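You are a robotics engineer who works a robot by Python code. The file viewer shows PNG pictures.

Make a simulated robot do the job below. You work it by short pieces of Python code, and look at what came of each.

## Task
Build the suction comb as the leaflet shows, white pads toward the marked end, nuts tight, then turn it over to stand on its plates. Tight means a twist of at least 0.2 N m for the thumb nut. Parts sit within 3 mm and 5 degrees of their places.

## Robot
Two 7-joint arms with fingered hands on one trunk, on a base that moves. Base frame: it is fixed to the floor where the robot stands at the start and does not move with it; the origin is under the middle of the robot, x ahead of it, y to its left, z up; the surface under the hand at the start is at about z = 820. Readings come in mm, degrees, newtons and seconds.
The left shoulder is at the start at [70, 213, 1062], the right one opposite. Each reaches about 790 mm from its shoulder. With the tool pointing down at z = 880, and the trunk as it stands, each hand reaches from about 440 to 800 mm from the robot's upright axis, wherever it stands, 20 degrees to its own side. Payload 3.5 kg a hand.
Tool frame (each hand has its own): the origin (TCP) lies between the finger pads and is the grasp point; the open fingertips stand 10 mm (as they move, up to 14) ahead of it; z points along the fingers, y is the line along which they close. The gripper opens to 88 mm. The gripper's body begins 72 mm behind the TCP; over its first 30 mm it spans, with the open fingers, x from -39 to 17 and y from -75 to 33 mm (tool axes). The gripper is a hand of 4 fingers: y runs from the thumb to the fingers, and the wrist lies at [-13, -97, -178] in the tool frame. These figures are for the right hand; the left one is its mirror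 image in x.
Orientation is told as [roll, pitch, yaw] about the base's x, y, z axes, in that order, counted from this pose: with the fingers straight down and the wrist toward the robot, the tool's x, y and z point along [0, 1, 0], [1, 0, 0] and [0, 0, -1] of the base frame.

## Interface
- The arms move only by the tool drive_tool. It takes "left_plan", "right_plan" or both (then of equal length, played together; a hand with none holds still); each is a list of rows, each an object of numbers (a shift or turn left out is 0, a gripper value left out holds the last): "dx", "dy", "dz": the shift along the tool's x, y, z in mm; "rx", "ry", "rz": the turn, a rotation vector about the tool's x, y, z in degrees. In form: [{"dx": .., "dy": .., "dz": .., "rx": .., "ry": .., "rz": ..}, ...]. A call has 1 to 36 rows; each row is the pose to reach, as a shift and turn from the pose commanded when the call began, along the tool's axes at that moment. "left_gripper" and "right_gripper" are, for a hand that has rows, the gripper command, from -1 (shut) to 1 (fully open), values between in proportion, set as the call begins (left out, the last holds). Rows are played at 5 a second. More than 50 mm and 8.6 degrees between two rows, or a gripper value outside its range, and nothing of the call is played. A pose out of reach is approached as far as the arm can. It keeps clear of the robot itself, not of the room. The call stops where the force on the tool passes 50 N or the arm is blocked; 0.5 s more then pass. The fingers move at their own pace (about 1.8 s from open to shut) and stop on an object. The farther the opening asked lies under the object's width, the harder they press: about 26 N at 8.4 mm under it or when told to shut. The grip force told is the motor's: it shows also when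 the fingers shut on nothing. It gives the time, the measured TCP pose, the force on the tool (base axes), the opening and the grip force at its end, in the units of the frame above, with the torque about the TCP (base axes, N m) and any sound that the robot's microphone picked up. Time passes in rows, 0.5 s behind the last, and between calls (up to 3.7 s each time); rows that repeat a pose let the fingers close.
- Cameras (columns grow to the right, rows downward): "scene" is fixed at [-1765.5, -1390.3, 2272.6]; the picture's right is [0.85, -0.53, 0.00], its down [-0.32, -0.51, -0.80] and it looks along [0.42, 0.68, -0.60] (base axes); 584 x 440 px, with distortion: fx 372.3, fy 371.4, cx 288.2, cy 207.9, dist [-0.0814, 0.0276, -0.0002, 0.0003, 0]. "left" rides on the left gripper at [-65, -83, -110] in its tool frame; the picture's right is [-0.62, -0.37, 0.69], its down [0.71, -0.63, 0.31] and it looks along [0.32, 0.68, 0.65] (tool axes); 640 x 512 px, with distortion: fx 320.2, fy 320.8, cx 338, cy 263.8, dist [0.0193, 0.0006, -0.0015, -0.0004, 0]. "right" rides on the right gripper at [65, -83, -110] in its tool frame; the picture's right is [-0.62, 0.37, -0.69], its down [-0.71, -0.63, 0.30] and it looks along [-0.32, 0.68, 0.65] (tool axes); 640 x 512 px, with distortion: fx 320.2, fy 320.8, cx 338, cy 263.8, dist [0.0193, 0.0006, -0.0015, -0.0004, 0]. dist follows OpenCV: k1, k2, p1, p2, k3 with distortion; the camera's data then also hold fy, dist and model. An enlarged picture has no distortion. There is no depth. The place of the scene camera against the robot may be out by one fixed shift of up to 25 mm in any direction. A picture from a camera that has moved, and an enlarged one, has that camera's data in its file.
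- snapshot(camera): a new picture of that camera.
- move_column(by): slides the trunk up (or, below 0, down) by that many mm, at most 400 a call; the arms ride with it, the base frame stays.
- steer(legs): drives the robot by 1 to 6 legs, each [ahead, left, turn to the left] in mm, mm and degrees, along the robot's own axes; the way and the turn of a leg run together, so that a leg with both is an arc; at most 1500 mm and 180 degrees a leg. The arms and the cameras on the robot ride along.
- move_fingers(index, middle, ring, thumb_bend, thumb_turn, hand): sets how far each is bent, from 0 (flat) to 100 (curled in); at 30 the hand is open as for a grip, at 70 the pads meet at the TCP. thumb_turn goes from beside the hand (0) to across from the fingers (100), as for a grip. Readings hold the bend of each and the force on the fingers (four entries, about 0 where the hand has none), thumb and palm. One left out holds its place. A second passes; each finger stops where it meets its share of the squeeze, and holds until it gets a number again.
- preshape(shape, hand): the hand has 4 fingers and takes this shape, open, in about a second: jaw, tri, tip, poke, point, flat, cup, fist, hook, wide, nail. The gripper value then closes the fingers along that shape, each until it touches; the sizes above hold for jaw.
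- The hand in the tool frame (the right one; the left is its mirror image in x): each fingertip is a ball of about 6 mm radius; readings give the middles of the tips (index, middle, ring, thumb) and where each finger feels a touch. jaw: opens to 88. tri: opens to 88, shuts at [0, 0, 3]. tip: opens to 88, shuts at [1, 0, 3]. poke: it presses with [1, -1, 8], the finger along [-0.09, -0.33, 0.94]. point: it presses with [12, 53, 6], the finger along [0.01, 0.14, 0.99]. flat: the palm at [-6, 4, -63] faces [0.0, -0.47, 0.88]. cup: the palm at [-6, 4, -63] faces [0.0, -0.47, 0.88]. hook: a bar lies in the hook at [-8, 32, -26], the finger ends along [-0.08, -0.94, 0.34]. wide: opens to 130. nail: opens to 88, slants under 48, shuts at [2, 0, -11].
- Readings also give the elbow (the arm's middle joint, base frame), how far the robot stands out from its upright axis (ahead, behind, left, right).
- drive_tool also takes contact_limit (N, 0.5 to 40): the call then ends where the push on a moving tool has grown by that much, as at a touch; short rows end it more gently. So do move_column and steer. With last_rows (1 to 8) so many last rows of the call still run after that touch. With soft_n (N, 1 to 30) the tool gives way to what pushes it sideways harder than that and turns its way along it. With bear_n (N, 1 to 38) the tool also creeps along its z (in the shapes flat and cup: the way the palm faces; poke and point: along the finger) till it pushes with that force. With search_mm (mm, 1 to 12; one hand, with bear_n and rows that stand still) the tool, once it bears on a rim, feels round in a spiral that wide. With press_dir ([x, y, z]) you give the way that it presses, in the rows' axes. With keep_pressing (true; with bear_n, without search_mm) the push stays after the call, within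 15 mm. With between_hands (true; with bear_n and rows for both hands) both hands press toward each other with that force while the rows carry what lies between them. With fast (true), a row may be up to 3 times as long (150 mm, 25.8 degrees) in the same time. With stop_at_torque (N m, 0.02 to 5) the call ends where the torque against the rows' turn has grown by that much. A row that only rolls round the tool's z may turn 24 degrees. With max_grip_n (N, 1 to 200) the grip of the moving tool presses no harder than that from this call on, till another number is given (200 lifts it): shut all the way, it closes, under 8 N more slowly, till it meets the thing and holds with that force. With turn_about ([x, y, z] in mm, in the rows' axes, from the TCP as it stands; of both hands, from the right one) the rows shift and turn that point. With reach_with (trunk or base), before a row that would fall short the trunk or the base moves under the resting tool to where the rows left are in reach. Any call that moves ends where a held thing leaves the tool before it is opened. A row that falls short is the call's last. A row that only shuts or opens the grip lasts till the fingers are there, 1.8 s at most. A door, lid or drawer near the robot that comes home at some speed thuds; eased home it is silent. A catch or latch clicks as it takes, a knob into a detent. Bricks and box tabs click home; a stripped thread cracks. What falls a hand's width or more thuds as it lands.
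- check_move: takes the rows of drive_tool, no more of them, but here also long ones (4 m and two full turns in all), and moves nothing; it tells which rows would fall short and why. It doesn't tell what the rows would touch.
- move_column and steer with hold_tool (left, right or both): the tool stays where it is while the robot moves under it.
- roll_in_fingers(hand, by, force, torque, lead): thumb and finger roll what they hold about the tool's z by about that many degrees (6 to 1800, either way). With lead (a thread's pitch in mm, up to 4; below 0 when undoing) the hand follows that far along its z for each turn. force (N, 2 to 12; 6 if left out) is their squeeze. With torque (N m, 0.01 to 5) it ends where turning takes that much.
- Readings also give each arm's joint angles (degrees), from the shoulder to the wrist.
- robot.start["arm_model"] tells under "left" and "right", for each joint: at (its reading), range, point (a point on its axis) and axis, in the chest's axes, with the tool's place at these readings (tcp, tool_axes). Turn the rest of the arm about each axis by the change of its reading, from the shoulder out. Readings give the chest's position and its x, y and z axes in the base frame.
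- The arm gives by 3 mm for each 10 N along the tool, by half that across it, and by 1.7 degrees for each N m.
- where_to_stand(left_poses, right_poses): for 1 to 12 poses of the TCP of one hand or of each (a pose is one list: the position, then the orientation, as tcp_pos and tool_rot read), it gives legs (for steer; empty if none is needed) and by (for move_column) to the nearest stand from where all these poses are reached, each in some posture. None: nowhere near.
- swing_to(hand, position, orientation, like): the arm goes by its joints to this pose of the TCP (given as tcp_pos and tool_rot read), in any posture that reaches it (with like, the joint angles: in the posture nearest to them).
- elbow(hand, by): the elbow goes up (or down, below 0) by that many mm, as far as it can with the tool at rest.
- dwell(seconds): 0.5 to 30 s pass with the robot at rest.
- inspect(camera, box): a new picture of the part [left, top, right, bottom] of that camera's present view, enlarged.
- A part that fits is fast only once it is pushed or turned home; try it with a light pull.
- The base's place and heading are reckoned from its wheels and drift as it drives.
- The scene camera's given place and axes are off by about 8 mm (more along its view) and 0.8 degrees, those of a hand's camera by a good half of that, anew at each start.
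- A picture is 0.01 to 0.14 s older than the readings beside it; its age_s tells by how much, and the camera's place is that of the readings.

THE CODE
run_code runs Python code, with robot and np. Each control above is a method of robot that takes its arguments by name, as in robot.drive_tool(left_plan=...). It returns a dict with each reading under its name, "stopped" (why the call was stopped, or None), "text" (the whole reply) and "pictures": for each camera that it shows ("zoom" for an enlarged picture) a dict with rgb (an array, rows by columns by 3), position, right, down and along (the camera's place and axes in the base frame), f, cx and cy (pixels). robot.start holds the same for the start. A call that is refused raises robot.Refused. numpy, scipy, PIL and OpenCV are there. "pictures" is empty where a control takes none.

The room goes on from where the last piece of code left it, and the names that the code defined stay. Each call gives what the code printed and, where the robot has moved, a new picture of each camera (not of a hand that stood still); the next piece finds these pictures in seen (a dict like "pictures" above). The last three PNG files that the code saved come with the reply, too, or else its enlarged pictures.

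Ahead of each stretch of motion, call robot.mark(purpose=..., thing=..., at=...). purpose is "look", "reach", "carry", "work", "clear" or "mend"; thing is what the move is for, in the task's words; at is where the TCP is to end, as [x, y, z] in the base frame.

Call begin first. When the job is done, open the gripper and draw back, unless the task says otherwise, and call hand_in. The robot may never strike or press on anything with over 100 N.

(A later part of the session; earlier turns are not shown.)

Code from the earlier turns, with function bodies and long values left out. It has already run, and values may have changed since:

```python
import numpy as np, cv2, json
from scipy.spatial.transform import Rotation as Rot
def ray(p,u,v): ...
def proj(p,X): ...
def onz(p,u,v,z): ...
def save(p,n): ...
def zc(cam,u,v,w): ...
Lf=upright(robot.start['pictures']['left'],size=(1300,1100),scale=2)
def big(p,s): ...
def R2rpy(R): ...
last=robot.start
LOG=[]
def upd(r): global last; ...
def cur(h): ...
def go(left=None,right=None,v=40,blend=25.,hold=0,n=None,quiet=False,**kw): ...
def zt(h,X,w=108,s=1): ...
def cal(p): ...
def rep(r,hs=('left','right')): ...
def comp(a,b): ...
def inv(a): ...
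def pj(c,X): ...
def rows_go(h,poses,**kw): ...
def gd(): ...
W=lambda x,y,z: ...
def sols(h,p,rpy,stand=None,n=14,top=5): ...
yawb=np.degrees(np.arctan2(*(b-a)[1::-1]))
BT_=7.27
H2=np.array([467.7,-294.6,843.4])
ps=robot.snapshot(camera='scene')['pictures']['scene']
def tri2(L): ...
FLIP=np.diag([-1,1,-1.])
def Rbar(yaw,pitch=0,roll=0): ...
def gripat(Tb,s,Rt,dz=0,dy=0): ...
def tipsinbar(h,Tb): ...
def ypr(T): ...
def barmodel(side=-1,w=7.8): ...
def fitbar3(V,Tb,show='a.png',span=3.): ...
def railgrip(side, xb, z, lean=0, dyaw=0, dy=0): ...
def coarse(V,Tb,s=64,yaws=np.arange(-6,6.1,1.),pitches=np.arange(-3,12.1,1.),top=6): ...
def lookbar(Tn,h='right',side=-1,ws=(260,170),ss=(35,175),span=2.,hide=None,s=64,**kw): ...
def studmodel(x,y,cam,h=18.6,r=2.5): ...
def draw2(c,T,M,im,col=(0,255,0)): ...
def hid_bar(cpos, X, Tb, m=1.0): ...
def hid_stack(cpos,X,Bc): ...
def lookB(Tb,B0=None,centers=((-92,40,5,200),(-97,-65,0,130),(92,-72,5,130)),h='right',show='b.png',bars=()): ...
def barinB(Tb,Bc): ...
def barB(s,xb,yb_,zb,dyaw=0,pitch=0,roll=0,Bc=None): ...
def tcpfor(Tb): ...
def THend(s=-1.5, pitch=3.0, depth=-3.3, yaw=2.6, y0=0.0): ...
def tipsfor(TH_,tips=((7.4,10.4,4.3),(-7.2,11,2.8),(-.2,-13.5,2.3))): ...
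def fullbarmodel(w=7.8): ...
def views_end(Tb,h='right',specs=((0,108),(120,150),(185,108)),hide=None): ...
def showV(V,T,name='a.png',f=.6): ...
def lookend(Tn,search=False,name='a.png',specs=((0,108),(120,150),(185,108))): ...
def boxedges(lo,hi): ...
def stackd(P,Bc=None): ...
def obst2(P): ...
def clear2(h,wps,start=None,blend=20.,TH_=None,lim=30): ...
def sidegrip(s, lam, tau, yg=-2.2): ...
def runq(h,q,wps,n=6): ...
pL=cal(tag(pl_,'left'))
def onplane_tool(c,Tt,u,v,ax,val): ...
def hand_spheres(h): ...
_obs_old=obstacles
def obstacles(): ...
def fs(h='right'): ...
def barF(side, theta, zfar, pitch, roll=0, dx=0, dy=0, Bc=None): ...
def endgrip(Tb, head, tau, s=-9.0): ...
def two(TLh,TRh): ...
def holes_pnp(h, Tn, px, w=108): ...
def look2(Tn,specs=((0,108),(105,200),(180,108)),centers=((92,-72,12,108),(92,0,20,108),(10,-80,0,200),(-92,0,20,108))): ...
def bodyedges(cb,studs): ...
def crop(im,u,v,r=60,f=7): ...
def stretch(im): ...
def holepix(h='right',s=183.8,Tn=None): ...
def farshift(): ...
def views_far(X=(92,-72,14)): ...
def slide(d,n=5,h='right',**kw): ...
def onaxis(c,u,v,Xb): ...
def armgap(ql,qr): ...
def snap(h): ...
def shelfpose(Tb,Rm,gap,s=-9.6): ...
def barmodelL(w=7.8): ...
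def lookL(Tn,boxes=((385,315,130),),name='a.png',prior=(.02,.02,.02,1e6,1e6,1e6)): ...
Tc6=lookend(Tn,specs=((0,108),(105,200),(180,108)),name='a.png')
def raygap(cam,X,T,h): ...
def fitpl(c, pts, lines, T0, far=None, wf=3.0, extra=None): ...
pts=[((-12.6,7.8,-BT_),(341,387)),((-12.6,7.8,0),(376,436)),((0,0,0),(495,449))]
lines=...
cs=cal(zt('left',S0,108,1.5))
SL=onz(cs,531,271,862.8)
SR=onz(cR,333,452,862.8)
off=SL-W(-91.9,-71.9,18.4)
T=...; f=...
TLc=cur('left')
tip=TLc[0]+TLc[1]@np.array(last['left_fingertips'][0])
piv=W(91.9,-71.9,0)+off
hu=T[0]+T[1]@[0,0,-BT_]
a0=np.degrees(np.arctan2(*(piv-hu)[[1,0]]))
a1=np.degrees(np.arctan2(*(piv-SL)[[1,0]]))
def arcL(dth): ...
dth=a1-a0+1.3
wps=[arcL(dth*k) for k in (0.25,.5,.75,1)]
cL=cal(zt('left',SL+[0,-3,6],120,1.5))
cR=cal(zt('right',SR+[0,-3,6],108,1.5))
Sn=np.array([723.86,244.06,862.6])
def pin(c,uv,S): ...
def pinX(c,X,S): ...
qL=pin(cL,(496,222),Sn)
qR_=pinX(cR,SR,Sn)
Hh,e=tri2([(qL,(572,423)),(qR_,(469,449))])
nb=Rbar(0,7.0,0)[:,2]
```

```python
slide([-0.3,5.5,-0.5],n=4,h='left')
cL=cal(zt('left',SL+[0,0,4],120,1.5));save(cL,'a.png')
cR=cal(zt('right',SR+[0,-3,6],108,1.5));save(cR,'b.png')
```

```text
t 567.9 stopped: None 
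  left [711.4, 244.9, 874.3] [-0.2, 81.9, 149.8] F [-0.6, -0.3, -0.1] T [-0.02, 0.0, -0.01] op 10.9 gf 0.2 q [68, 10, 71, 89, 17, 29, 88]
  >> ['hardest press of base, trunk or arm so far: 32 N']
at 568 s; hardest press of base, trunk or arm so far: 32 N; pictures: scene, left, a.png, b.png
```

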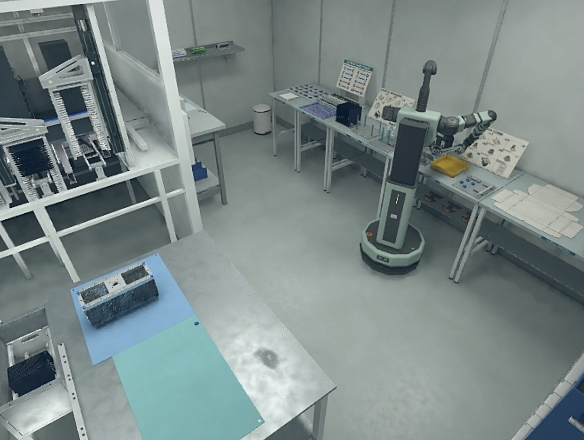

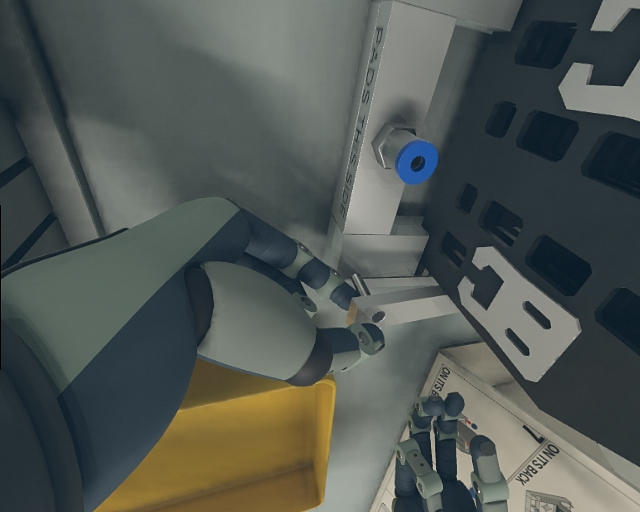

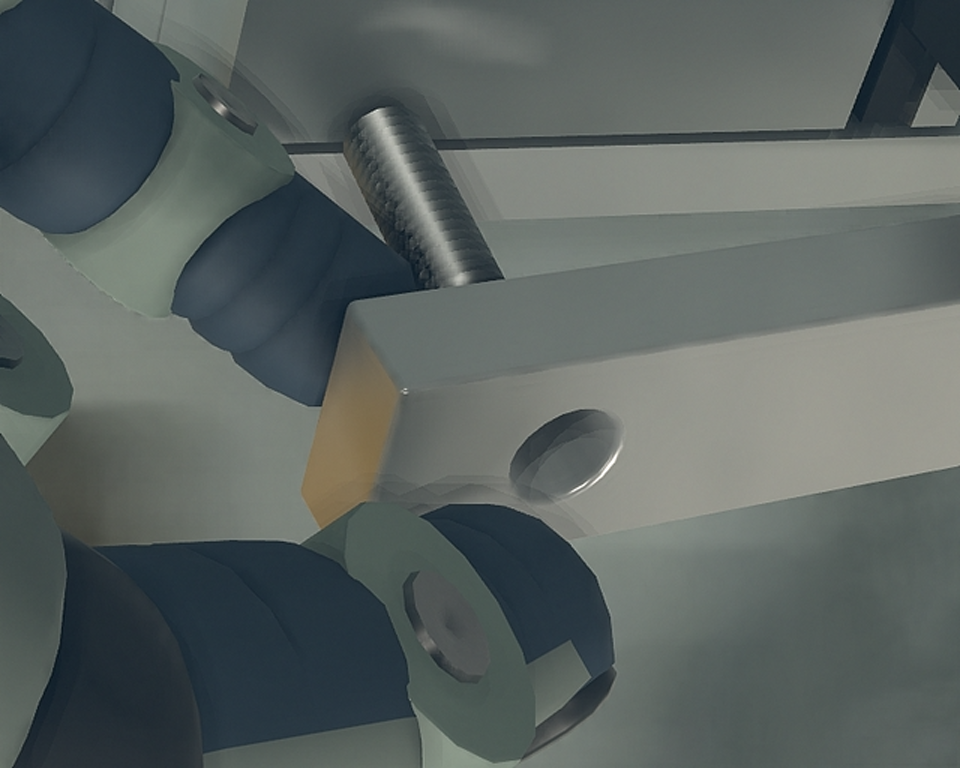

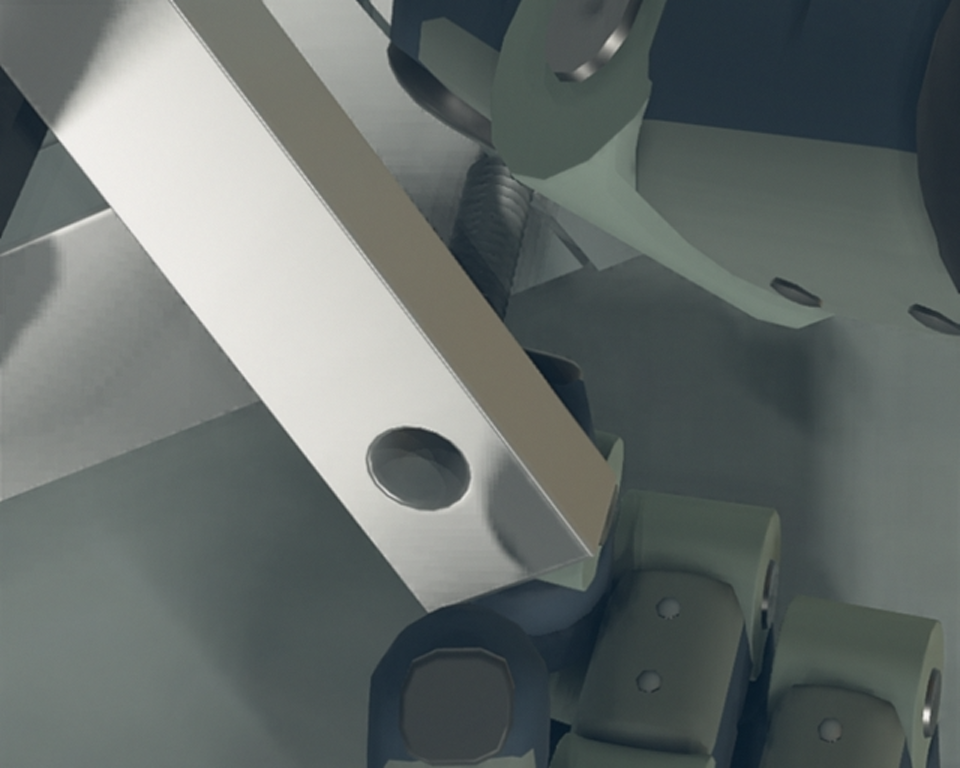

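```python
X0=onz(qL,397,17,844.4);X1=onz(qL,233,53,844.4)
qL2=pin(cL,(378,109),X0);print(qL2['position']-cL['position'])
Hh,e=tri2([(qL2,(566.5,456)),(qR_,(418,468))]);print(Hh-Sn,e,'under',Hh-BT_*nb-Sn)
print(pj(qL2,np.array([Sn,Sn+[0,0,-18.2],Sn+[0,0,11]]))[0],pj(qR_,np.array([Sn,Sn+[0,0,-18.2],Sn+[0,0,11]]))[0])
```

```text
[0.48 0.28 0.02]
[ 2.17 -1.02 11.56] [0.2, 0.2] under [ 1.28 -1.02  4.35]
[[474.15 314.44]
 [384.45 136.23]
 [536.33 437.96]] [[458.02 363.51]
 [502.17 184.95]
 [428.09 484.56]]
at 568 s; hardest press of base, trunk or arm so far: 32 N; pictures: none, as the robot has not moved
```

```python
slide([-0.4,1.1,0],n=2,h='left')
r=upd(robot.move_column(by=-3));rep(r)
cL=cal(zt('left',SL+[0,0,4],120,1.5));save(cL,'a.png')
cR=cal(zt('right',SR+[0,-3,6],108,1.5));save(cR,'b.png')
```

```text
t 568.8 stopped: None 
  left [712.1, 244.4, 874.6] [-0.1, 81.9, 149.9] F [0.0, 0.3, -0.2] T [0.0, -0.05, 0.03] op 12.6 gf 0.1 q [68, 10, 71, 89, 17, 29, 88]
  >> ['hardest press of base, trunk or arm so far: 32 N']
t 569.6 stopped: None 
  left [712.7, 246.3, 871.2] [-0.1, 81.9, 149.8] F [-1.1, 0.2, -0.9] T [0.01, 0.01, -0.01] op 14.3 gf 0.0 q [68, 10, 71, 89, 17, 29, 88]
  right [788.0, 166.8, 898.2] [5.3, 67.2, -79.5] F [0.1, 0.1, 0.5] T [0.01, 0.02, 0.03] op 22.6 gf 0.2 q [110, 49, 22, 95, 7, -19, 70]
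  >> ['hardest press of base, trunk or arm so far: 32 N']
at 570 s; hardest press of base, trunk or arm so far: 32 N; pictures: scene, left, a.png, b.png
```

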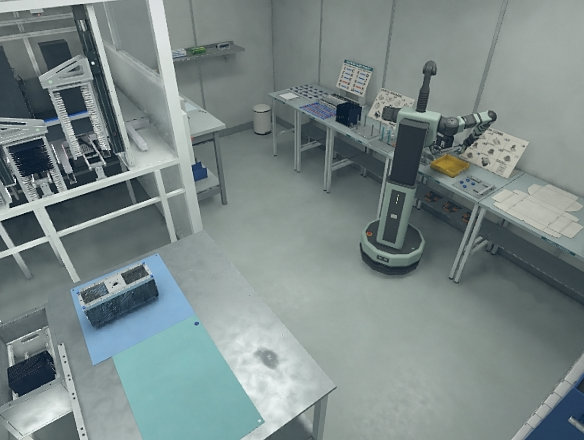

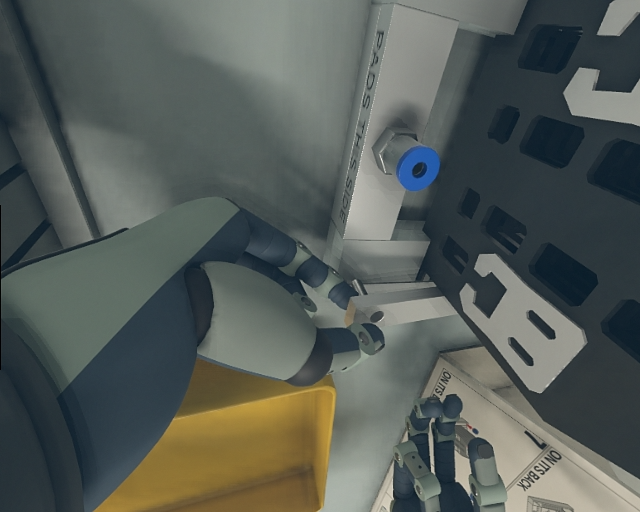

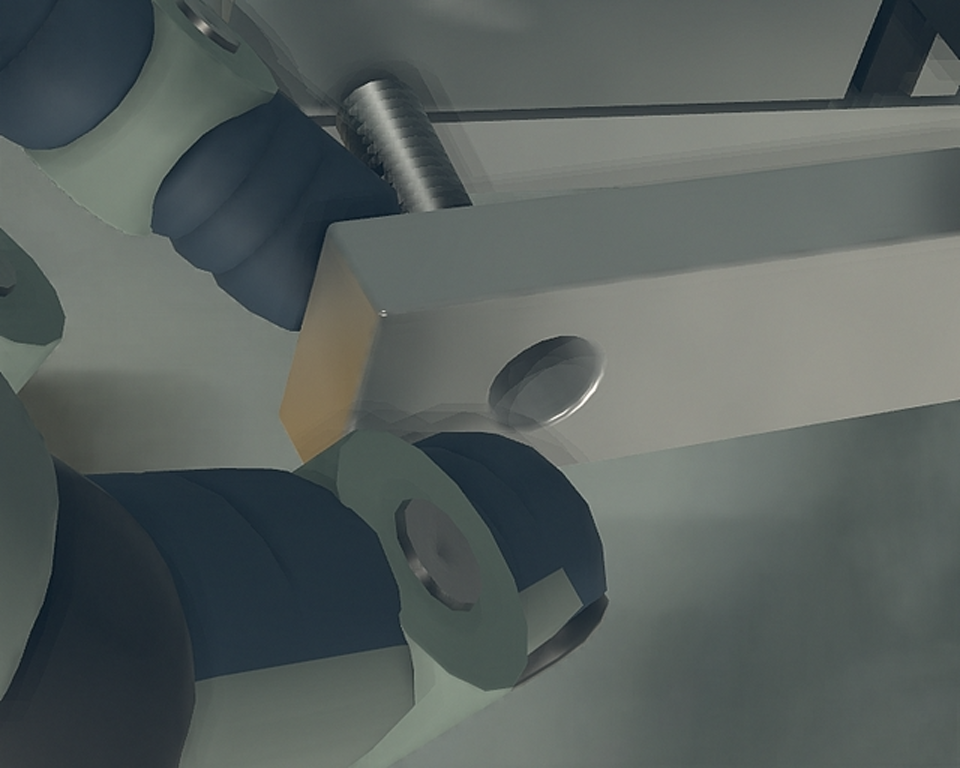

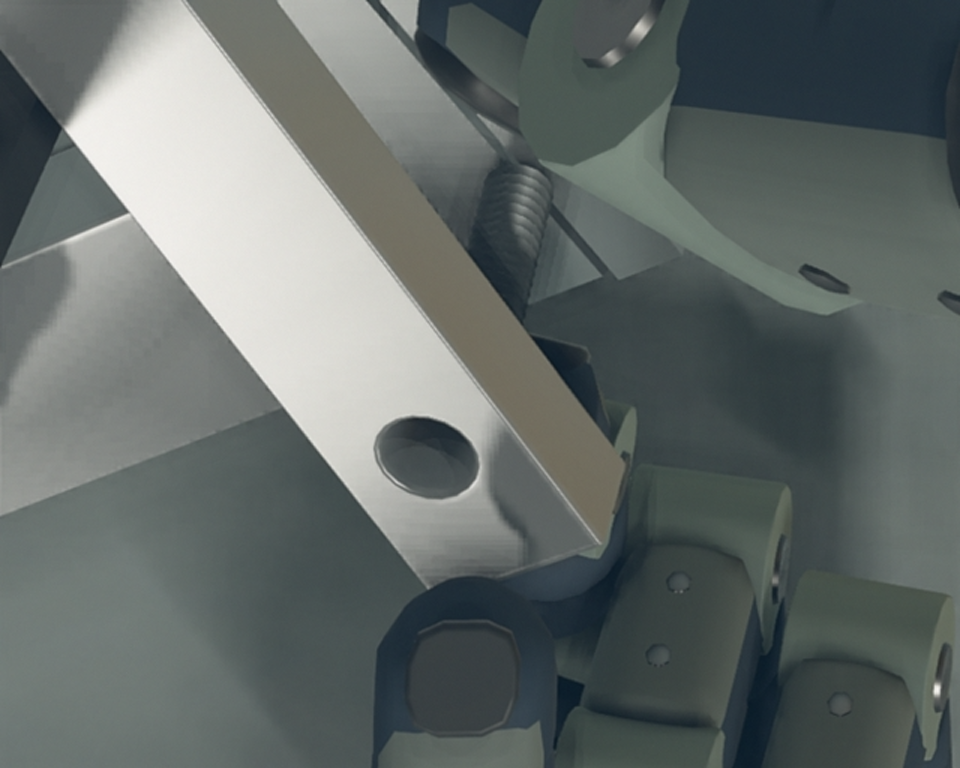

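```python
Y0=onz(qR_,597,269,844.4)
qL3=pin(cL,(372,81),X0);qR3=pin(cR,(612,277),Y0);print(qL3['position']-cL['position'],qR3['position']-cR['position'])
Hh,e=tri2([(qL3,(546.5,383)),(qR3,(426.5,457))]);print(Hh-Sn,e,'under',Hh-BT_*Rbar(0,6.1,0)[:,2]-Sn)
fs('left')
```

```text
[-0.13  0.09 -0.13] [ 1.14  0.58 -0.5 ]
[1.77 0.49 8.55] [0.1, 0.1] under [1.   0.49 1.32]
  t 569.6 [64.0, 93.0, 95.0, 64.0, 100.0] [[-0.4, 11.9, 3.0], [6.4, -2.8, -40.0], [20.8, -6.5, -46.4], [0.3, -11.5, 2.1]] 14.3 0.0 [0.4, 0.1, 0.0, 0.0, 0.1, 0.0]
at 570 s; hardest press of base, trunk or arm so far: 32 N; pictures: none, as the robot has not moved
```

```python
r=upd(robot.move_column(by=-7));rep(r);fs('left')
cL=cal(zt('left',SL+[0,0,0],120,1.5));save(cL,'a.png')
cR=cal(zt('right',SR+[0,0,0],108,1.5));save(cR,'b.png')
```

```text
t 570.4 stopped: None 
  left [710.6, 246.0, 864.1] [-0.3, 81.8, 149.7] F [0.5, -0.3, -0.2] T [-0.01, 0.0, -0.03] op 11.6 gf 0.1 q [68, 10, 71, 89, 17, 29, 88]
  right [789.2, 167.0, 890.5] [5.3, 67.1, -79.4] F [0.4, 0.3, -0.6] T [-0.01, -0.07, -0.01] op 22.6 gf 0.0 q [110, 49, 22, 95, 7, -19, 70]
  >> ['hardest press of base, trunk or arm so far: 32 N']
  t 570.4 [65.0, 93.0, 95.0, 64.0, 100.0] [[0.4, 11.2, 3.2], [6.4, -2.8, -40.0], [20.8, -6.5, -46.4], [0.3, -11.5, 2.1]] 11.6 0.1 [0.3, 0.0, 0.0, 0.1, 0.0, 0.0]
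at 570 s; hardest press of base, trunk or arm so far: 32 N; pictures: scene, right, left, a.png, b.png
```

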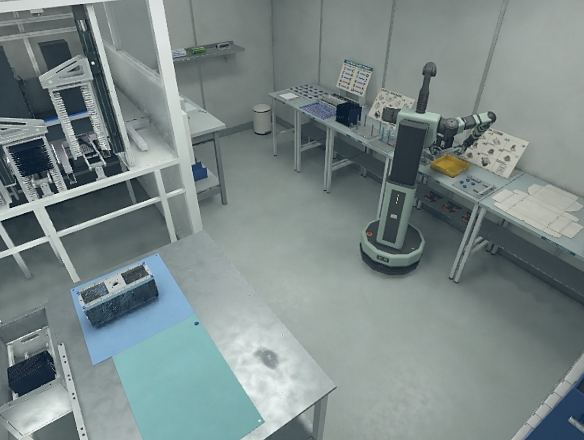

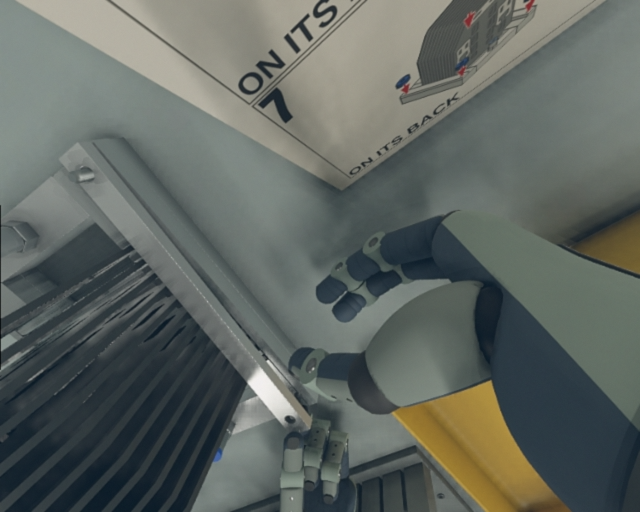

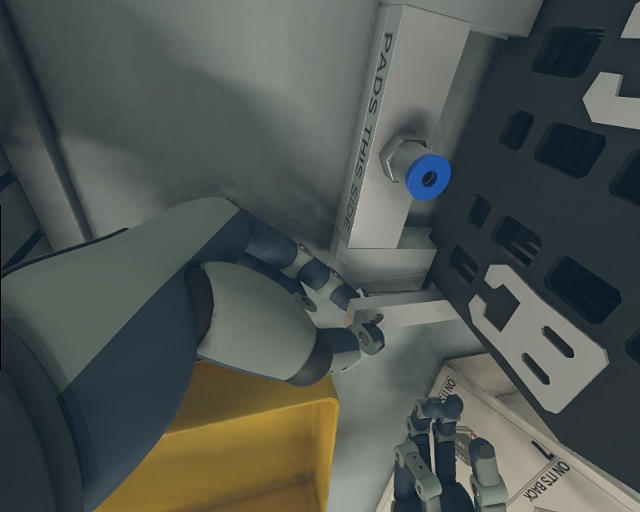

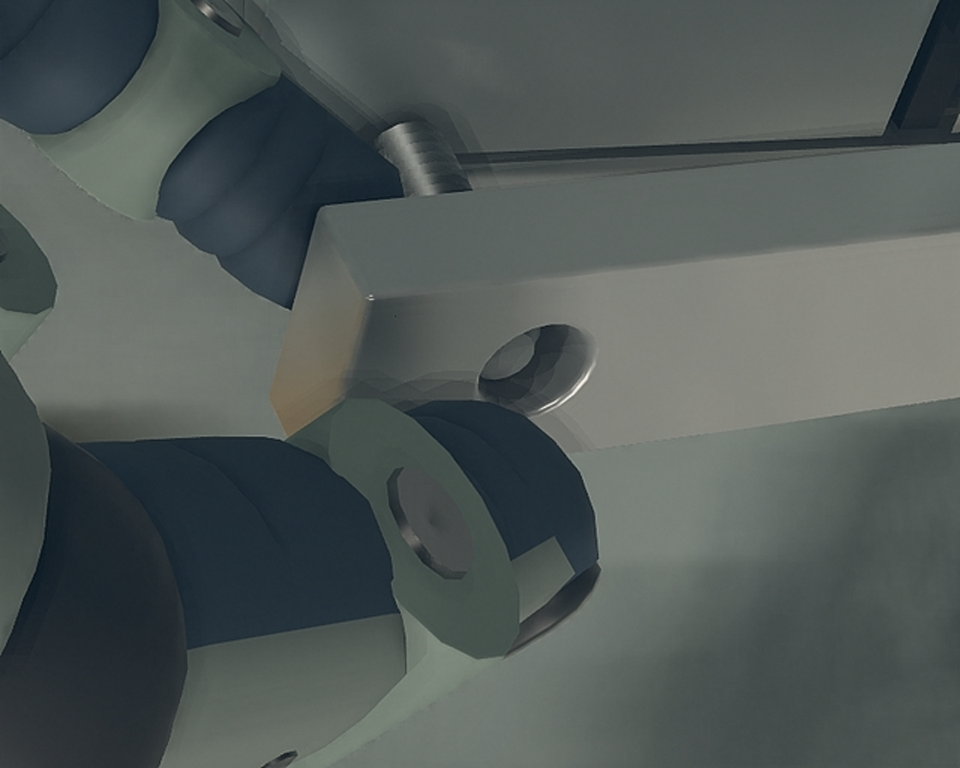

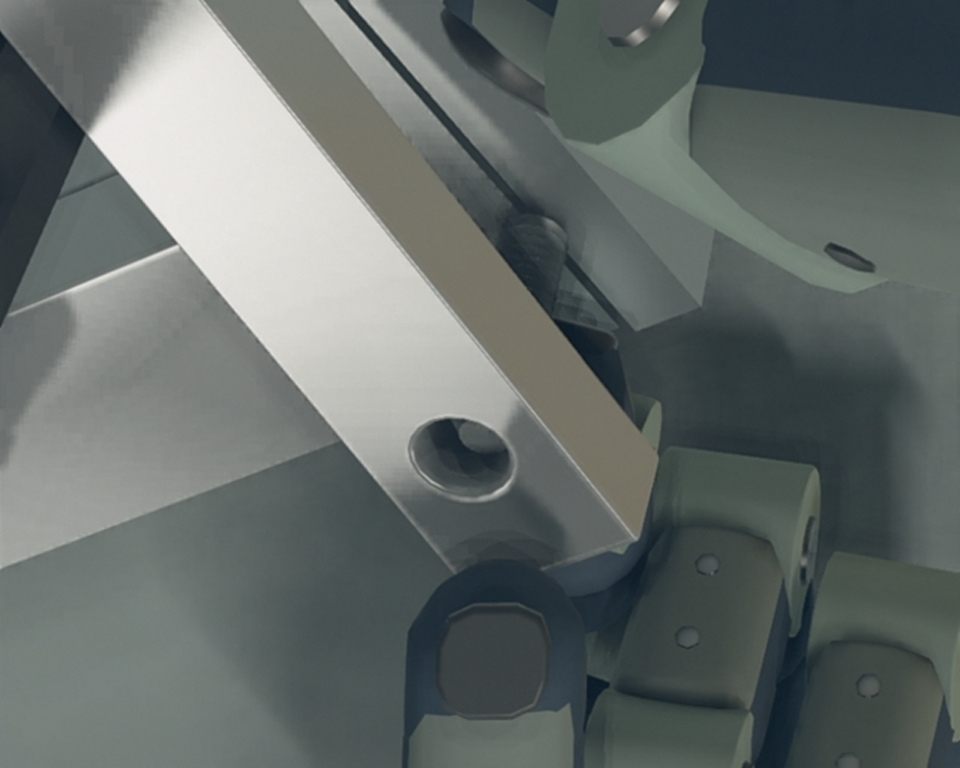

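```python
TLc=cur('left')
robot.mark(purpose='clear',thing='bar',at=(TLc[0]+[-26,12,3]).round().tolist())
rows_go('left',[(TLc[0]+d,TLc[1]) for d in [(-1.5,.6,0),(-3.5,1.4,0),(-6,2.5,0),(-9,4,0),(-13,6,0),(-19,9,1),(-26,12,3)]]);fs('left')
cL=cal(zt('left',SL+[5,0,-8],120,1.5));save(cL,'a.png')
cR=cal(zt('right',W(91.9,-71.9,10),108,1.5));save(cR,'b.png')
```

```text
t 572.4 stopped: None 
  left [684.3, 258.4, 868.3] [-0.4, 81.9, 149.6] F [0.5, 0.1, 0.4] T [-0.02, -0.01, 0.03] op 13.3 gf 0.0 q [68, 15, 70, 96, 16, 32, 88]
  >> ['hardest press of base, trunk or arm so far: 32 N']
  t 572.4 [64.0, 93.0, 95.0, 64.0, 100.0] [[0.1, 12.9, 3.0], [6.4, -2.8, -40.0], [20.8, -6.5, -46.4], [0.3, -11.5, 2.1]] 13.3 0.0 [0.1, 0.0, 0.0, 0.0, 0.0, 0.1]
at 572 s; hardest press of base, trunk or arm so far: 32 N; pictures: scene, left, a.png, b.png
```

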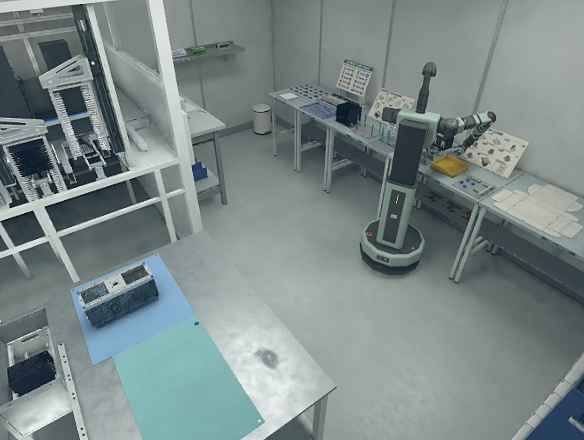

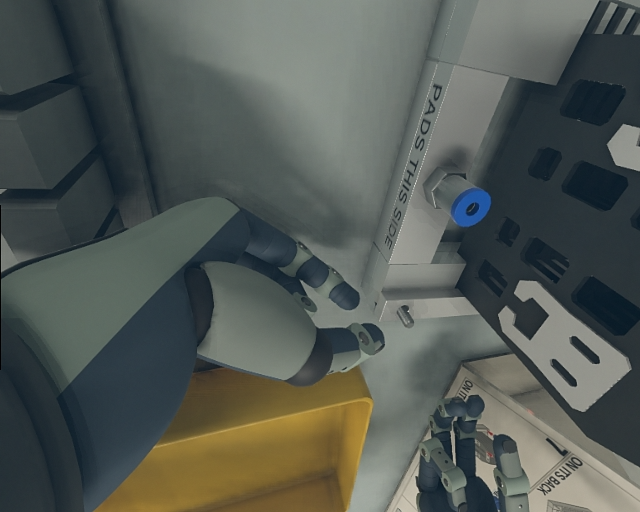

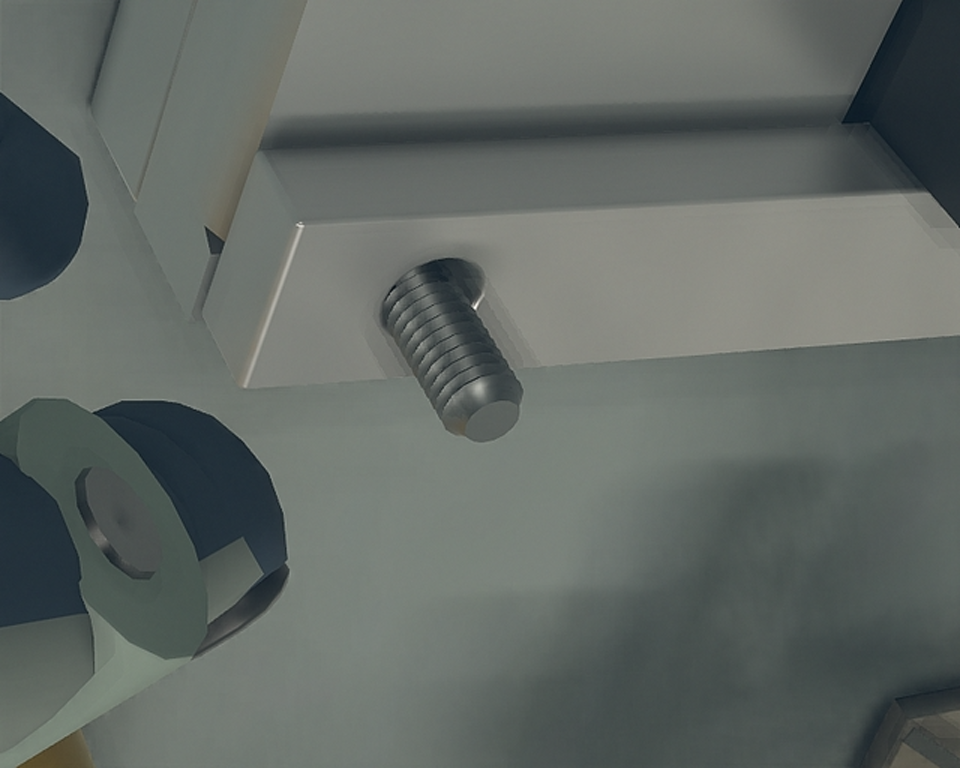

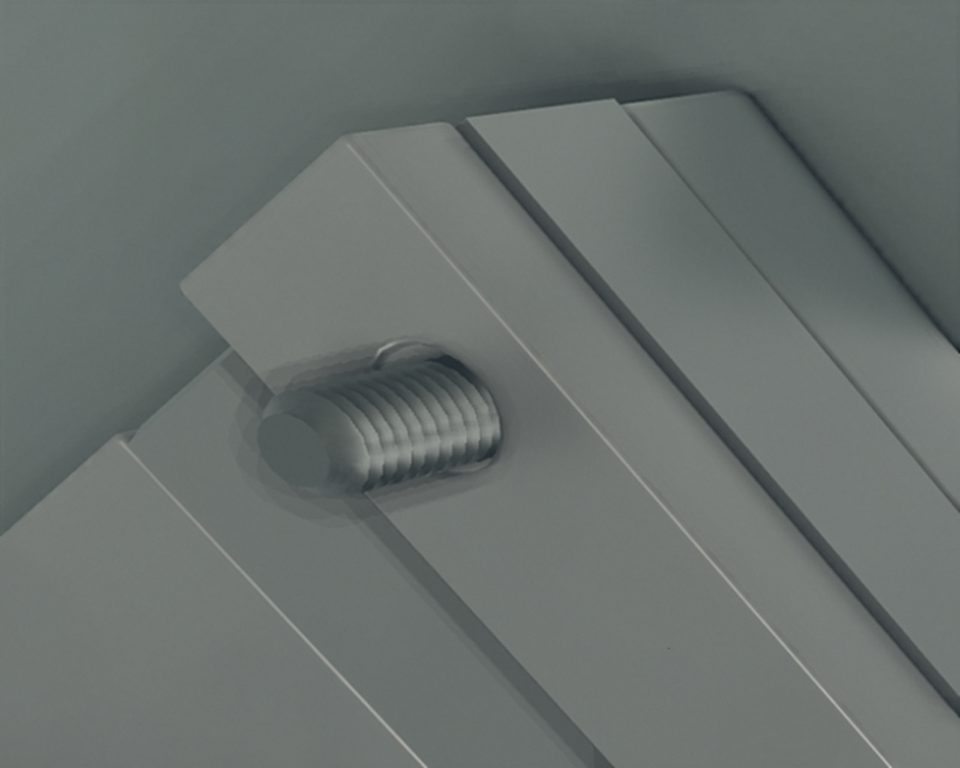

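```python
k0=[k for k in LOG[-1] if 'robot x' in k or 'chest' in k];print(k0)
for i,L in enumerate(LOG):
    if 425<L['time_s']<500: print(i,L['time_s'],L['right_tcp_pos'],L['right_tool_rot'],np.round(L['right_joint angles']).astype(int).tolist(),L['right_opening'],L['right_finger_force'],L.get(k0[0]))
print(FLIP,H2,yawb)
```

```text
['robot x, y, heading', 'chest position', 'chest axes']
225 425.2 [767.4, 313.0, 995.3] [2.8, -9.8, 0.4] [125, -10, 28, 105, 49, 16, 45] 0.0 12.0 [225.7, 160.9, 27.9]
226 426.3 [767.6, 313.7, 986.8] [2.9, -9.9, 0.2] [123, -10, 27, 104, 49, 17, 45] 0.0 12.0 [225.7, 160.9, 27.9]
227 428.6 [781.1, 315.3, 992.2] [1.6, -12.9, 0.4] [123, -12, 26, 102, 50, 17, 45] 8.3 0.0 [225.8, 160.9, 27.9]
228 430.5 [791.8, 314.3, 994.1] [1.7, -12.6, 0.2] [123, -11, 25, 100, 49, 16, 42] 19.7 0.0 [225.8, 161.0, 27.9]
229 435.5 [744.2, 367.9, 1226.8] [92.2, 17.0, 57.2] [107, 41, 52, 79, -30, -46, 31] 16.9 0.0 [225.7, 160.9, 27.9]
230 437.5 [693.5, 390.3, 1240.1] [88.0, 8.9, 51.7] [115, 42, 48, 96, -27, -27, 20] 16.9 0.1 [225.7, 160.9, 27.9]
231 438.3 [696.9, 394.9, 1240.0] [88.1, 8.9, 51.8] [114, 41, 48, 94, -28, -28, 20] 14.0 0.1 [225.7, 161.0, 27.9]
232 439.6 [697.0, 394.8, 1240.0] [88.1, 8.9, 51.7] [114, 41, 48, 94, -28, -28, 20] 1.3 11.8 [225.7, 160.9, 27.9]
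233 440.1 [697.1, 394.8, 1239.9] [88.1, 8.9, 51.7] [114, 41, 48, 94, -28, -28, 20] 1.4 11.4 [225.7, 160.9, 27.9]
234 446.4 [743.5, 313.6, 1015.0] [4.2, -10.1, 0.4] [129, -10, 31, 110, 52, 16, 49] 0.5 11.4 [225.7, 160.9, 27.9]
235 447.3 [743.4, 313.5, 1014.8] [4.2, -10.1, 0.4] [129, -10, 31, 110, 52, 16, 49] 0.0 9.9 [225.7, 160.9, 27.9]
236 449.2 [754.9, 315.8, 993.3] [2.4, -9.9, 2.3] [125, -11, 29, 106, 50, 17, 45] 0.0 10.1 [225.7, 160.9, 27.9]
237 450.7 [756.9, 315.6, 989.9] [1.5, -10.0, 2.9] [124, -11, 28, 106, 49, 17, 44] 0.0 10.3 [225.7, 160.9, 27.9]
238 451.8 [755.0, 316.1, 991.0] [1.4, -10.0, 2.5] [124, -11, 29, 106, 50, 17, 44] 0.0 10.0 [225.7, 160.9, 27.9]
239 452.6 [755.0, 315.5, 986.6] [1.4, -9.9, 2.5] [124, -11, 28, 106, 50, 17, 45] 0.0 10.0 [225.7, 160.9, 27.9]
240 454.9 [771.8, 313.7, 990.5] [0.6, -13.1, 1.6] [122, -10, 30, 103, 55, 19, 43] 8.8 0.1 [225.7, 160.9, 27.9]
241 456.9 [783.1, 316.2, 996.1] [0.6, -13.0, 1.6] [122, -9, 29, 101, 53, 18, 40] 18.5 0.0 [225.7, 160.9, 27.9]
242 462.0 [475.4, -241.1, 903.5] [0.2, -0.2, 93.6] [146, 70, -93, 102, -59, -39, -143] 29.2 0.1 [225.7, 160.9, 27.9]
243 465.1 [465.8, -244.3, 839.0] [-4.3, 0.2, 92.9] [146, 82, -90, 94, -57, -34, -146] 29.2 0.1 [225.7, 160.9, 27.9]
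244 465.9 [462.3, -243.9, 844.3] [-4.3, 0.2, 92.9] [146, 81, -91, 95, -58, -33, -147] 24.2 0.1 [225.7, 160.9, 27.9]
245 467.0 [462.5, -244.0, 844.3] [-4.3, 0.2, 92.9] [146, 81, -91, 95, -58, -33, -147] 13.4 11.9 [225.7, 161.0, 27.9]
246 467.5 [462.3, -244.0, 844.3] [-4.3, 0.2, 92.9] [146, 81, -91, 95, -58, -34, -147] 11.9 12.3 [225.7, 160.9, 27.9]
247 469.0 [461.9, -240.8, 877.9] [-8.9, -0.2, 92.9] [147, 79, -98, 99, -67, -32, -149] 11.9 12.1 [225.7, 160.9, 28.0]
248 470.5 [463.5, -242.3, 879.4] [-9.0, -0.3, 92.9] [147, 79, -98, 99, -67, -32, -149] 10.1 11.8 [225.7, 160.9, 27.9]
249 472.6 [462.1, -243.0, 851.3] [-5.2, -0.2, 93.2] [148, 81, -93, 95, -60, -34, -147] 0.0 4.3 [225.7, 160.9, 27.9]
250 474.2 [504.9, -232.0, 900.3] [-3.9, 0.3, 99.7] [145, 68, -87, 102, -54, -39, -148] 29.5 0.1 [225.7, 160.9, 27.9]
251 477.2 [522.6, -207.3, 859.8] [0.0, 27.9, 105.6] [136, 58, -61, 124, -23, 2, -156] 21.6 0.0 [225.7, 160.9, 27.9]
252 478.9 [525.5, -212.5, 841.7] [0.0, 27.9, 105.6] [134, 62, -58, 120, -21, 2, -156] 21.6 0.0 [225.7, 160.9, 27.9]
253 480.0 [525.2, -215.1, 841.7] [0.0, 27.9, 105.6] [134, 62, -58, 120, -21, 2, -156] 11.8 10.5 [225.7, 161.0, 27.9]
254 480.5 [525.2, -214.5, 841.3] [0.0, 27.9, 105.6] [134, 62, -58, 120, -21, 2, -156] 10.4 10.0 [225.7, 160.9, 27.9]
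255 481.4 [525.3, -214.5, 841.3] [0.0, 27.9, 105.6] [134, 62, -58, 120, -21, 2, -156] 10.2 9.7 [225.7, 160.9, 27.9]
256 485.1 [531.2, -229.5, 848.9] [2.3, -6.4, 114.7] [133, 75, -57, 87, -30, -55, -155] 9.8 9.4 [225.7, 160.9, 27.9]
257 486.6 [529.7, -228.7, 844.3] [2.3, -6.4, 114.7] [132, 76, -55, 86, -29, -55, -156] 9.8 9.9 [225.7, 160.9, 27.9]
258 488.2 [529.3, -229.1, 843.9] [2.3, -6.4, 114.7] [132, 76, -55, 86, -29, -55, -156] 21.5 0.1 [225.7, 160.9, 27.9]
259 489.5 [526.2, -231.4, 845.8] [-2.1, 0.2, 116.1] [132, 72, -61, 93, -34, -44, -160] 21.5 0.1 [225.7, 160.9, 27.9]
260 491.0 [526.3, -230.3, 843.6] [-1.9, 0.2, 116.1] [132, 72, -60, 93, -34, -44, -160] 9.3 11.9 [225.7, 160.9, 27.9]
261 492.0 [526.6, -230.1, 843.6] [-1.9, 0.1, 116.1] [132, 72, -60, 93, -34, -44, -160] 9.3 12.5 [225.8, 160.9, 28.0]
262 493.1 [525.3, -229.5, 864.3] [-1.9, 0.2, 116.1] [133, 68, -65, 96, -38, -44, -158] 9.3 11.5 [225.7, 160.9, 27.9]
263 494.6 [525.4, -229.6, 864.1] [-1.9, 0.1, 116.1] [133, 68, -65, 96, -38, -44, -158] 9.3 11.5 [225.7, 160.9, 27.9]
264 499.9 [707.5, 232.8, 889.0] [-2.1, -1.6, 84.5] [111, 29, 12, 108, -16, 6, -83] 9.2 11.9 [225.7, 160.9, 28.0]
[[-1.  0.  0.]
 [ 0.  1.  0.]
 [ 0.  0. -1.]] [ 467.7 -294.6  843.4] 2.8554530618409277
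at 572 s; hardest press of base, trunk or arm so far: 32 N; pictures: none, as the robot has not moved
```

```python
print(_obs_old())
Sp,Sr=hand_spheres('right')
def THfor(s,pg=-2,dyaw=0):
    Tb=(np.zeros(3),np.eye(3));Tg=gripat(Tb,s,Rbar(dyaw,pg,0)@FLIP);return comp(inv(Tg),Tb)
for s in (55,65,75):
  for th in (22,27,32,38):
    Tb=barF(+1,th,0.5,2.5);Tt=comp(Tb,inv(THfor(s)));P=Tt[0]+Sp@Tt[1].T;o=obst2(P)
    print(s,th,Tt[0].round(),R2rpy(Tt[1]).round(),{n:(round((d-Sr).min()),int((d-Sr).argmin())) for n,d in o.items() if (d-Sr).min()<25},'near end',(Tb[0]+Tb[1]@[-12.6,7.8,-BT_]).round())
Tb=barF(+1,30,0.5,2.5);Tt=comp(Tb,inv(THfor(65)))
sols('right',Tt[0],R2rpy(Tt[1]))
```

```text
[('tray', (609, 70, 843), 5, (113, 103, 23)), ('body', (np.float64(817.0), np.float64(312.8), 845), np.float64(-1.08), (105, 81, 25)), ('posts', (600, 600, 885), 4, (110, 60, 65)), ('table', (700, 200, 720), 4, (340, 1200, 100)), ('rackbase', (536, 346, 843), 2.85, (52, 140, 23)), ('stack', (np.float64(817.049991117619), np.float64(312.79905757801424), 908), np.float64(-1.08), (54.25, 62, 73))]
55 22 [792. 433. 857.] [ 1.  0. 67.] {'body': (25, 15), 'stack': (-13, 20)} near end [733. 467. 853.]
55 27 [797. 443. 857.] [ 1.  0. 62.] {'stack': (-4, 20)} near end [741. 482. 853.]
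55 32 [803. 453. 857.] [ 0.  0. 57.] {'stack': (6, 20)} near end [750. 497. 853.]
55 38 [810. 464. 857.] [ 1.  0. 51.] {'stack': (13, 21), 'wplate': (23, 3)} near end [763. 513. 853.]
65 22 [801. 429. 857.] [ 1.  0. 67.] {'body': (22, 15), 'stack': (-17, 20)} near end [733. 467. 853.]
65 27 [806. 439. 857.] [ 1.  0. 62.] {'stack': (-8, 20)} near end [741. 482. 853.]
65 32 [811. 448. 857.] [ 0.  0. 57.] {'stack': (1, 20)} near end [750. 497. 853.]
65 38 [818. 458. 857.] [ 1.  0. 51.] {'stack': (10, 21)} near end [763. 513. 853.]
75 22 [810. 425. 856.] [ 1.  0. 67.] {'body': (19, 2), 'stack': (-20, 20)} near end [733. 467. 853.]
75 27 [815. 434. 856.] [ 1.  0. 62.] {'stack': (-12, 20)} near end [741. 482. 853.]
75 32 [819. 442. 856.] [ 0.  0. 57.] {'stack': (-3, 20)} near end [750. 497. 853.]
75 38 [826. 451. 856.] [ 1.  0. 51.] {'stack': (7, 20)} near end [763. 513. 853.]
    28 [ 74.   5.  80.  38.  34.   3. -88.] [ 633.  141. 1167.]
    21 [ 86.  -2.  34.  45.  11.  -9. -46.] [ 630.  165. 1211.]
    15 [ 89.  -8.  13.  45.  -3. -10. -25.] [ 618.  184. 1221.]
    7 [ 89. -16. -10.  44. -17.  -8.  -4.] [ 601.  204. 1220.]
at 572 s; hardest press of base, trunk or arm so far: 32 N; pictures: none, as the robot has not moved
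```

```python
u,v=proj(ps,np.array([760,520,850.]));print(u,v)
z=zc('scene',u,v,70);save(big(z,1.6),'a.png')
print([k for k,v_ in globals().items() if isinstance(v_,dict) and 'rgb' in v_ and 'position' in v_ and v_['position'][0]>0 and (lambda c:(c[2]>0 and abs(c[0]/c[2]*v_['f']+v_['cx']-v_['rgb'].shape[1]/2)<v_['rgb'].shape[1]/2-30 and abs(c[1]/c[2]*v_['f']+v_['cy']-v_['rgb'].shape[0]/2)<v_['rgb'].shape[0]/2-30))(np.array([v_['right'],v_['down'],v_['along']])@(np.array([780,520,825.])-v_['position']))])
```

```text
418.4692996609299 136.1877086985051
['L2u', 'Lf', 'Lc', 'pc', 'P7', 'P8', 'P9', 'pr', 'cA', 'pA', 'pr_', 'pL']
at 572 s; hardest press of base, trunk or arm so far: 32 N; pictures: a.png
```

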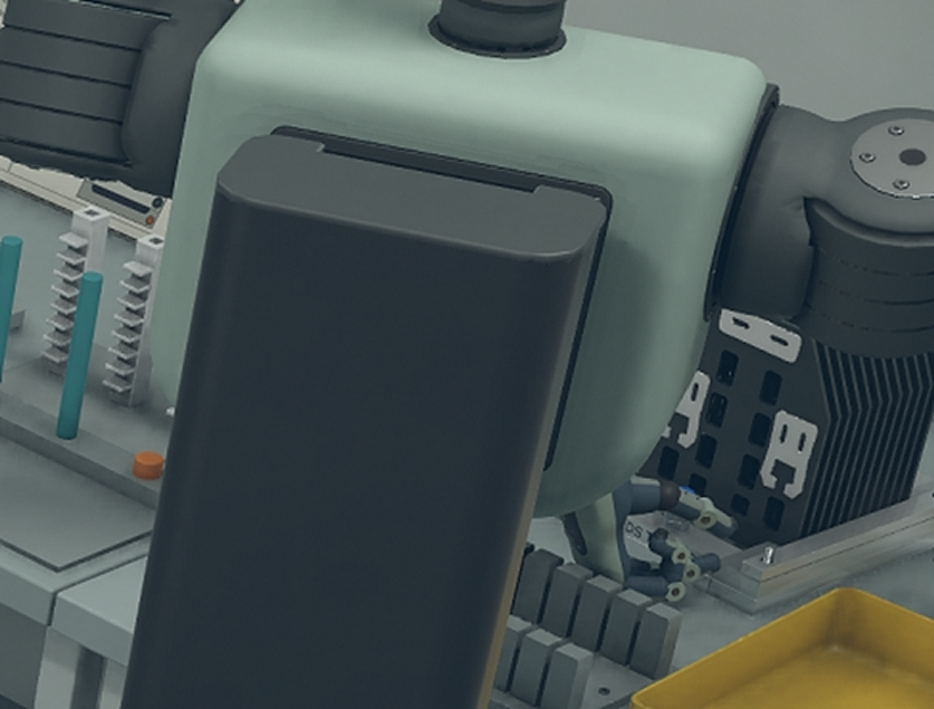

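```python
ims=[]
for k in ['L2u','Lf','Lc','P7','cA','pL']:
    p=globals()[k];print(k,p['position'].round() if hasattr(p['position'],'round') else p['position'],p['rgb'].shape,p.get('h'))
    im=cv2.resize(p['rgb'],(640,512)).copy();sc=640/p['rgb'].shape[1]
    for X in [(750,500,820),(750,550,820),(800,500,820),(700,500,820)]:
        u,v=np.array(proj(p,np.array(X,float)))*sc;cv2.circle(im,(int(u),int(v)),3,(255,0,0),-1)
    ims.append(im)
save(np.vstack([np.hstack(ims[:3]),np.hstack(ims[3:])]),'a.png')
```

```text
L2u [ 370.  270. 1164.] (900, 1200, 3) None
Lf [ 370.  270. 1164.] (1100, 1300, 3) None
Lc [ 370.  270. 1164.] (1024, 1280, 3) None
P7 [ 401.  564. 1147.] (512, 640, 3) left
cA [ 446. -323. 1004.] (1024, 1280, 3) right
pL [ 455.  603. 1159.] (512, 640, 3) left
at 572 s; hardest press of base, trunk or arm so far: 32 N; pictures: a.png
```

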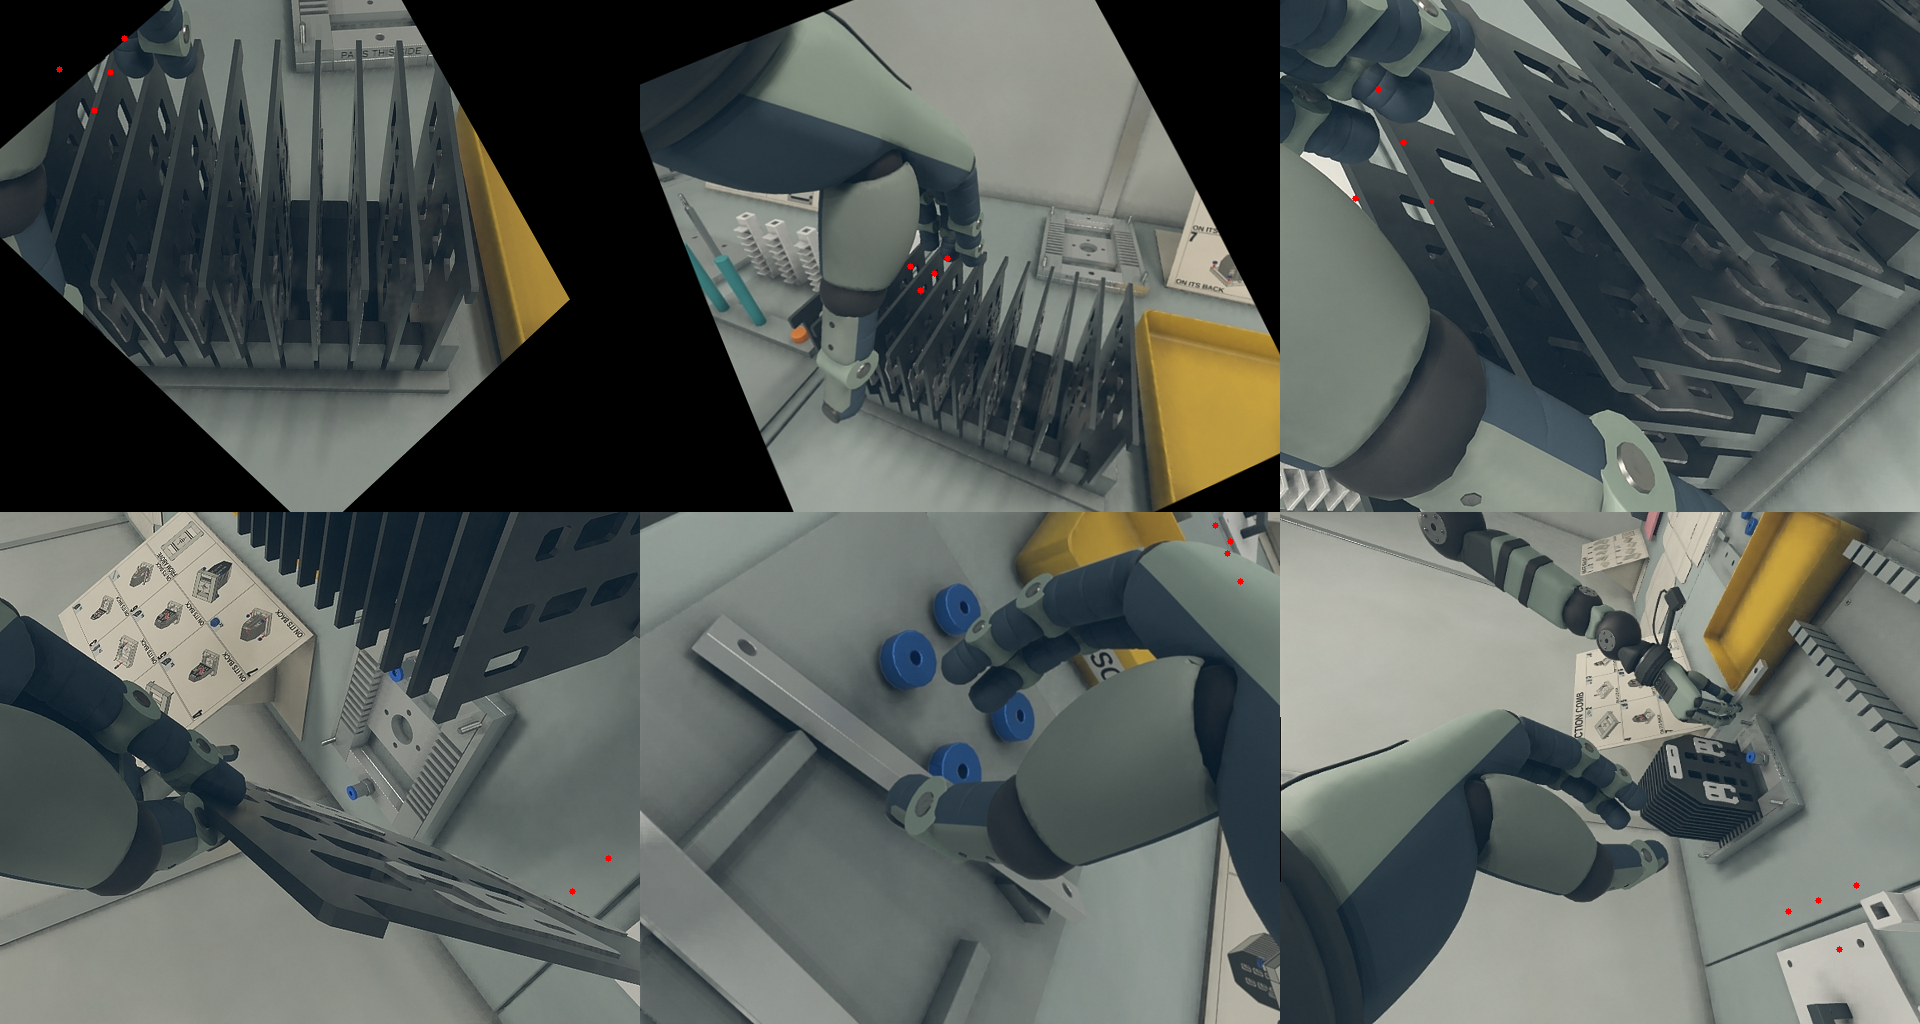

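```python
a_=Lf['rgb'][380:760,50:450];b_=pL['rgb'][330:512,440:640]
save(np.hstack([cv2.resize(a_,(800,760)),cv2.resize(b_,(835,760),interpolation=cv2.INTER_CUBIC)]),'a.png')
for uv in [(491,438),(591,412),(640,512)]: print(uv,onz(pL,*uv,826).round())
```

```text
(491, 438) [844. 536. 826.]
(591, 412) [700. 537. 826.]
(640, 512) [700. 611. 826.]
at 572 s; hardest press of base, trunk or arm so far: 32 N; pictures: a.png
```

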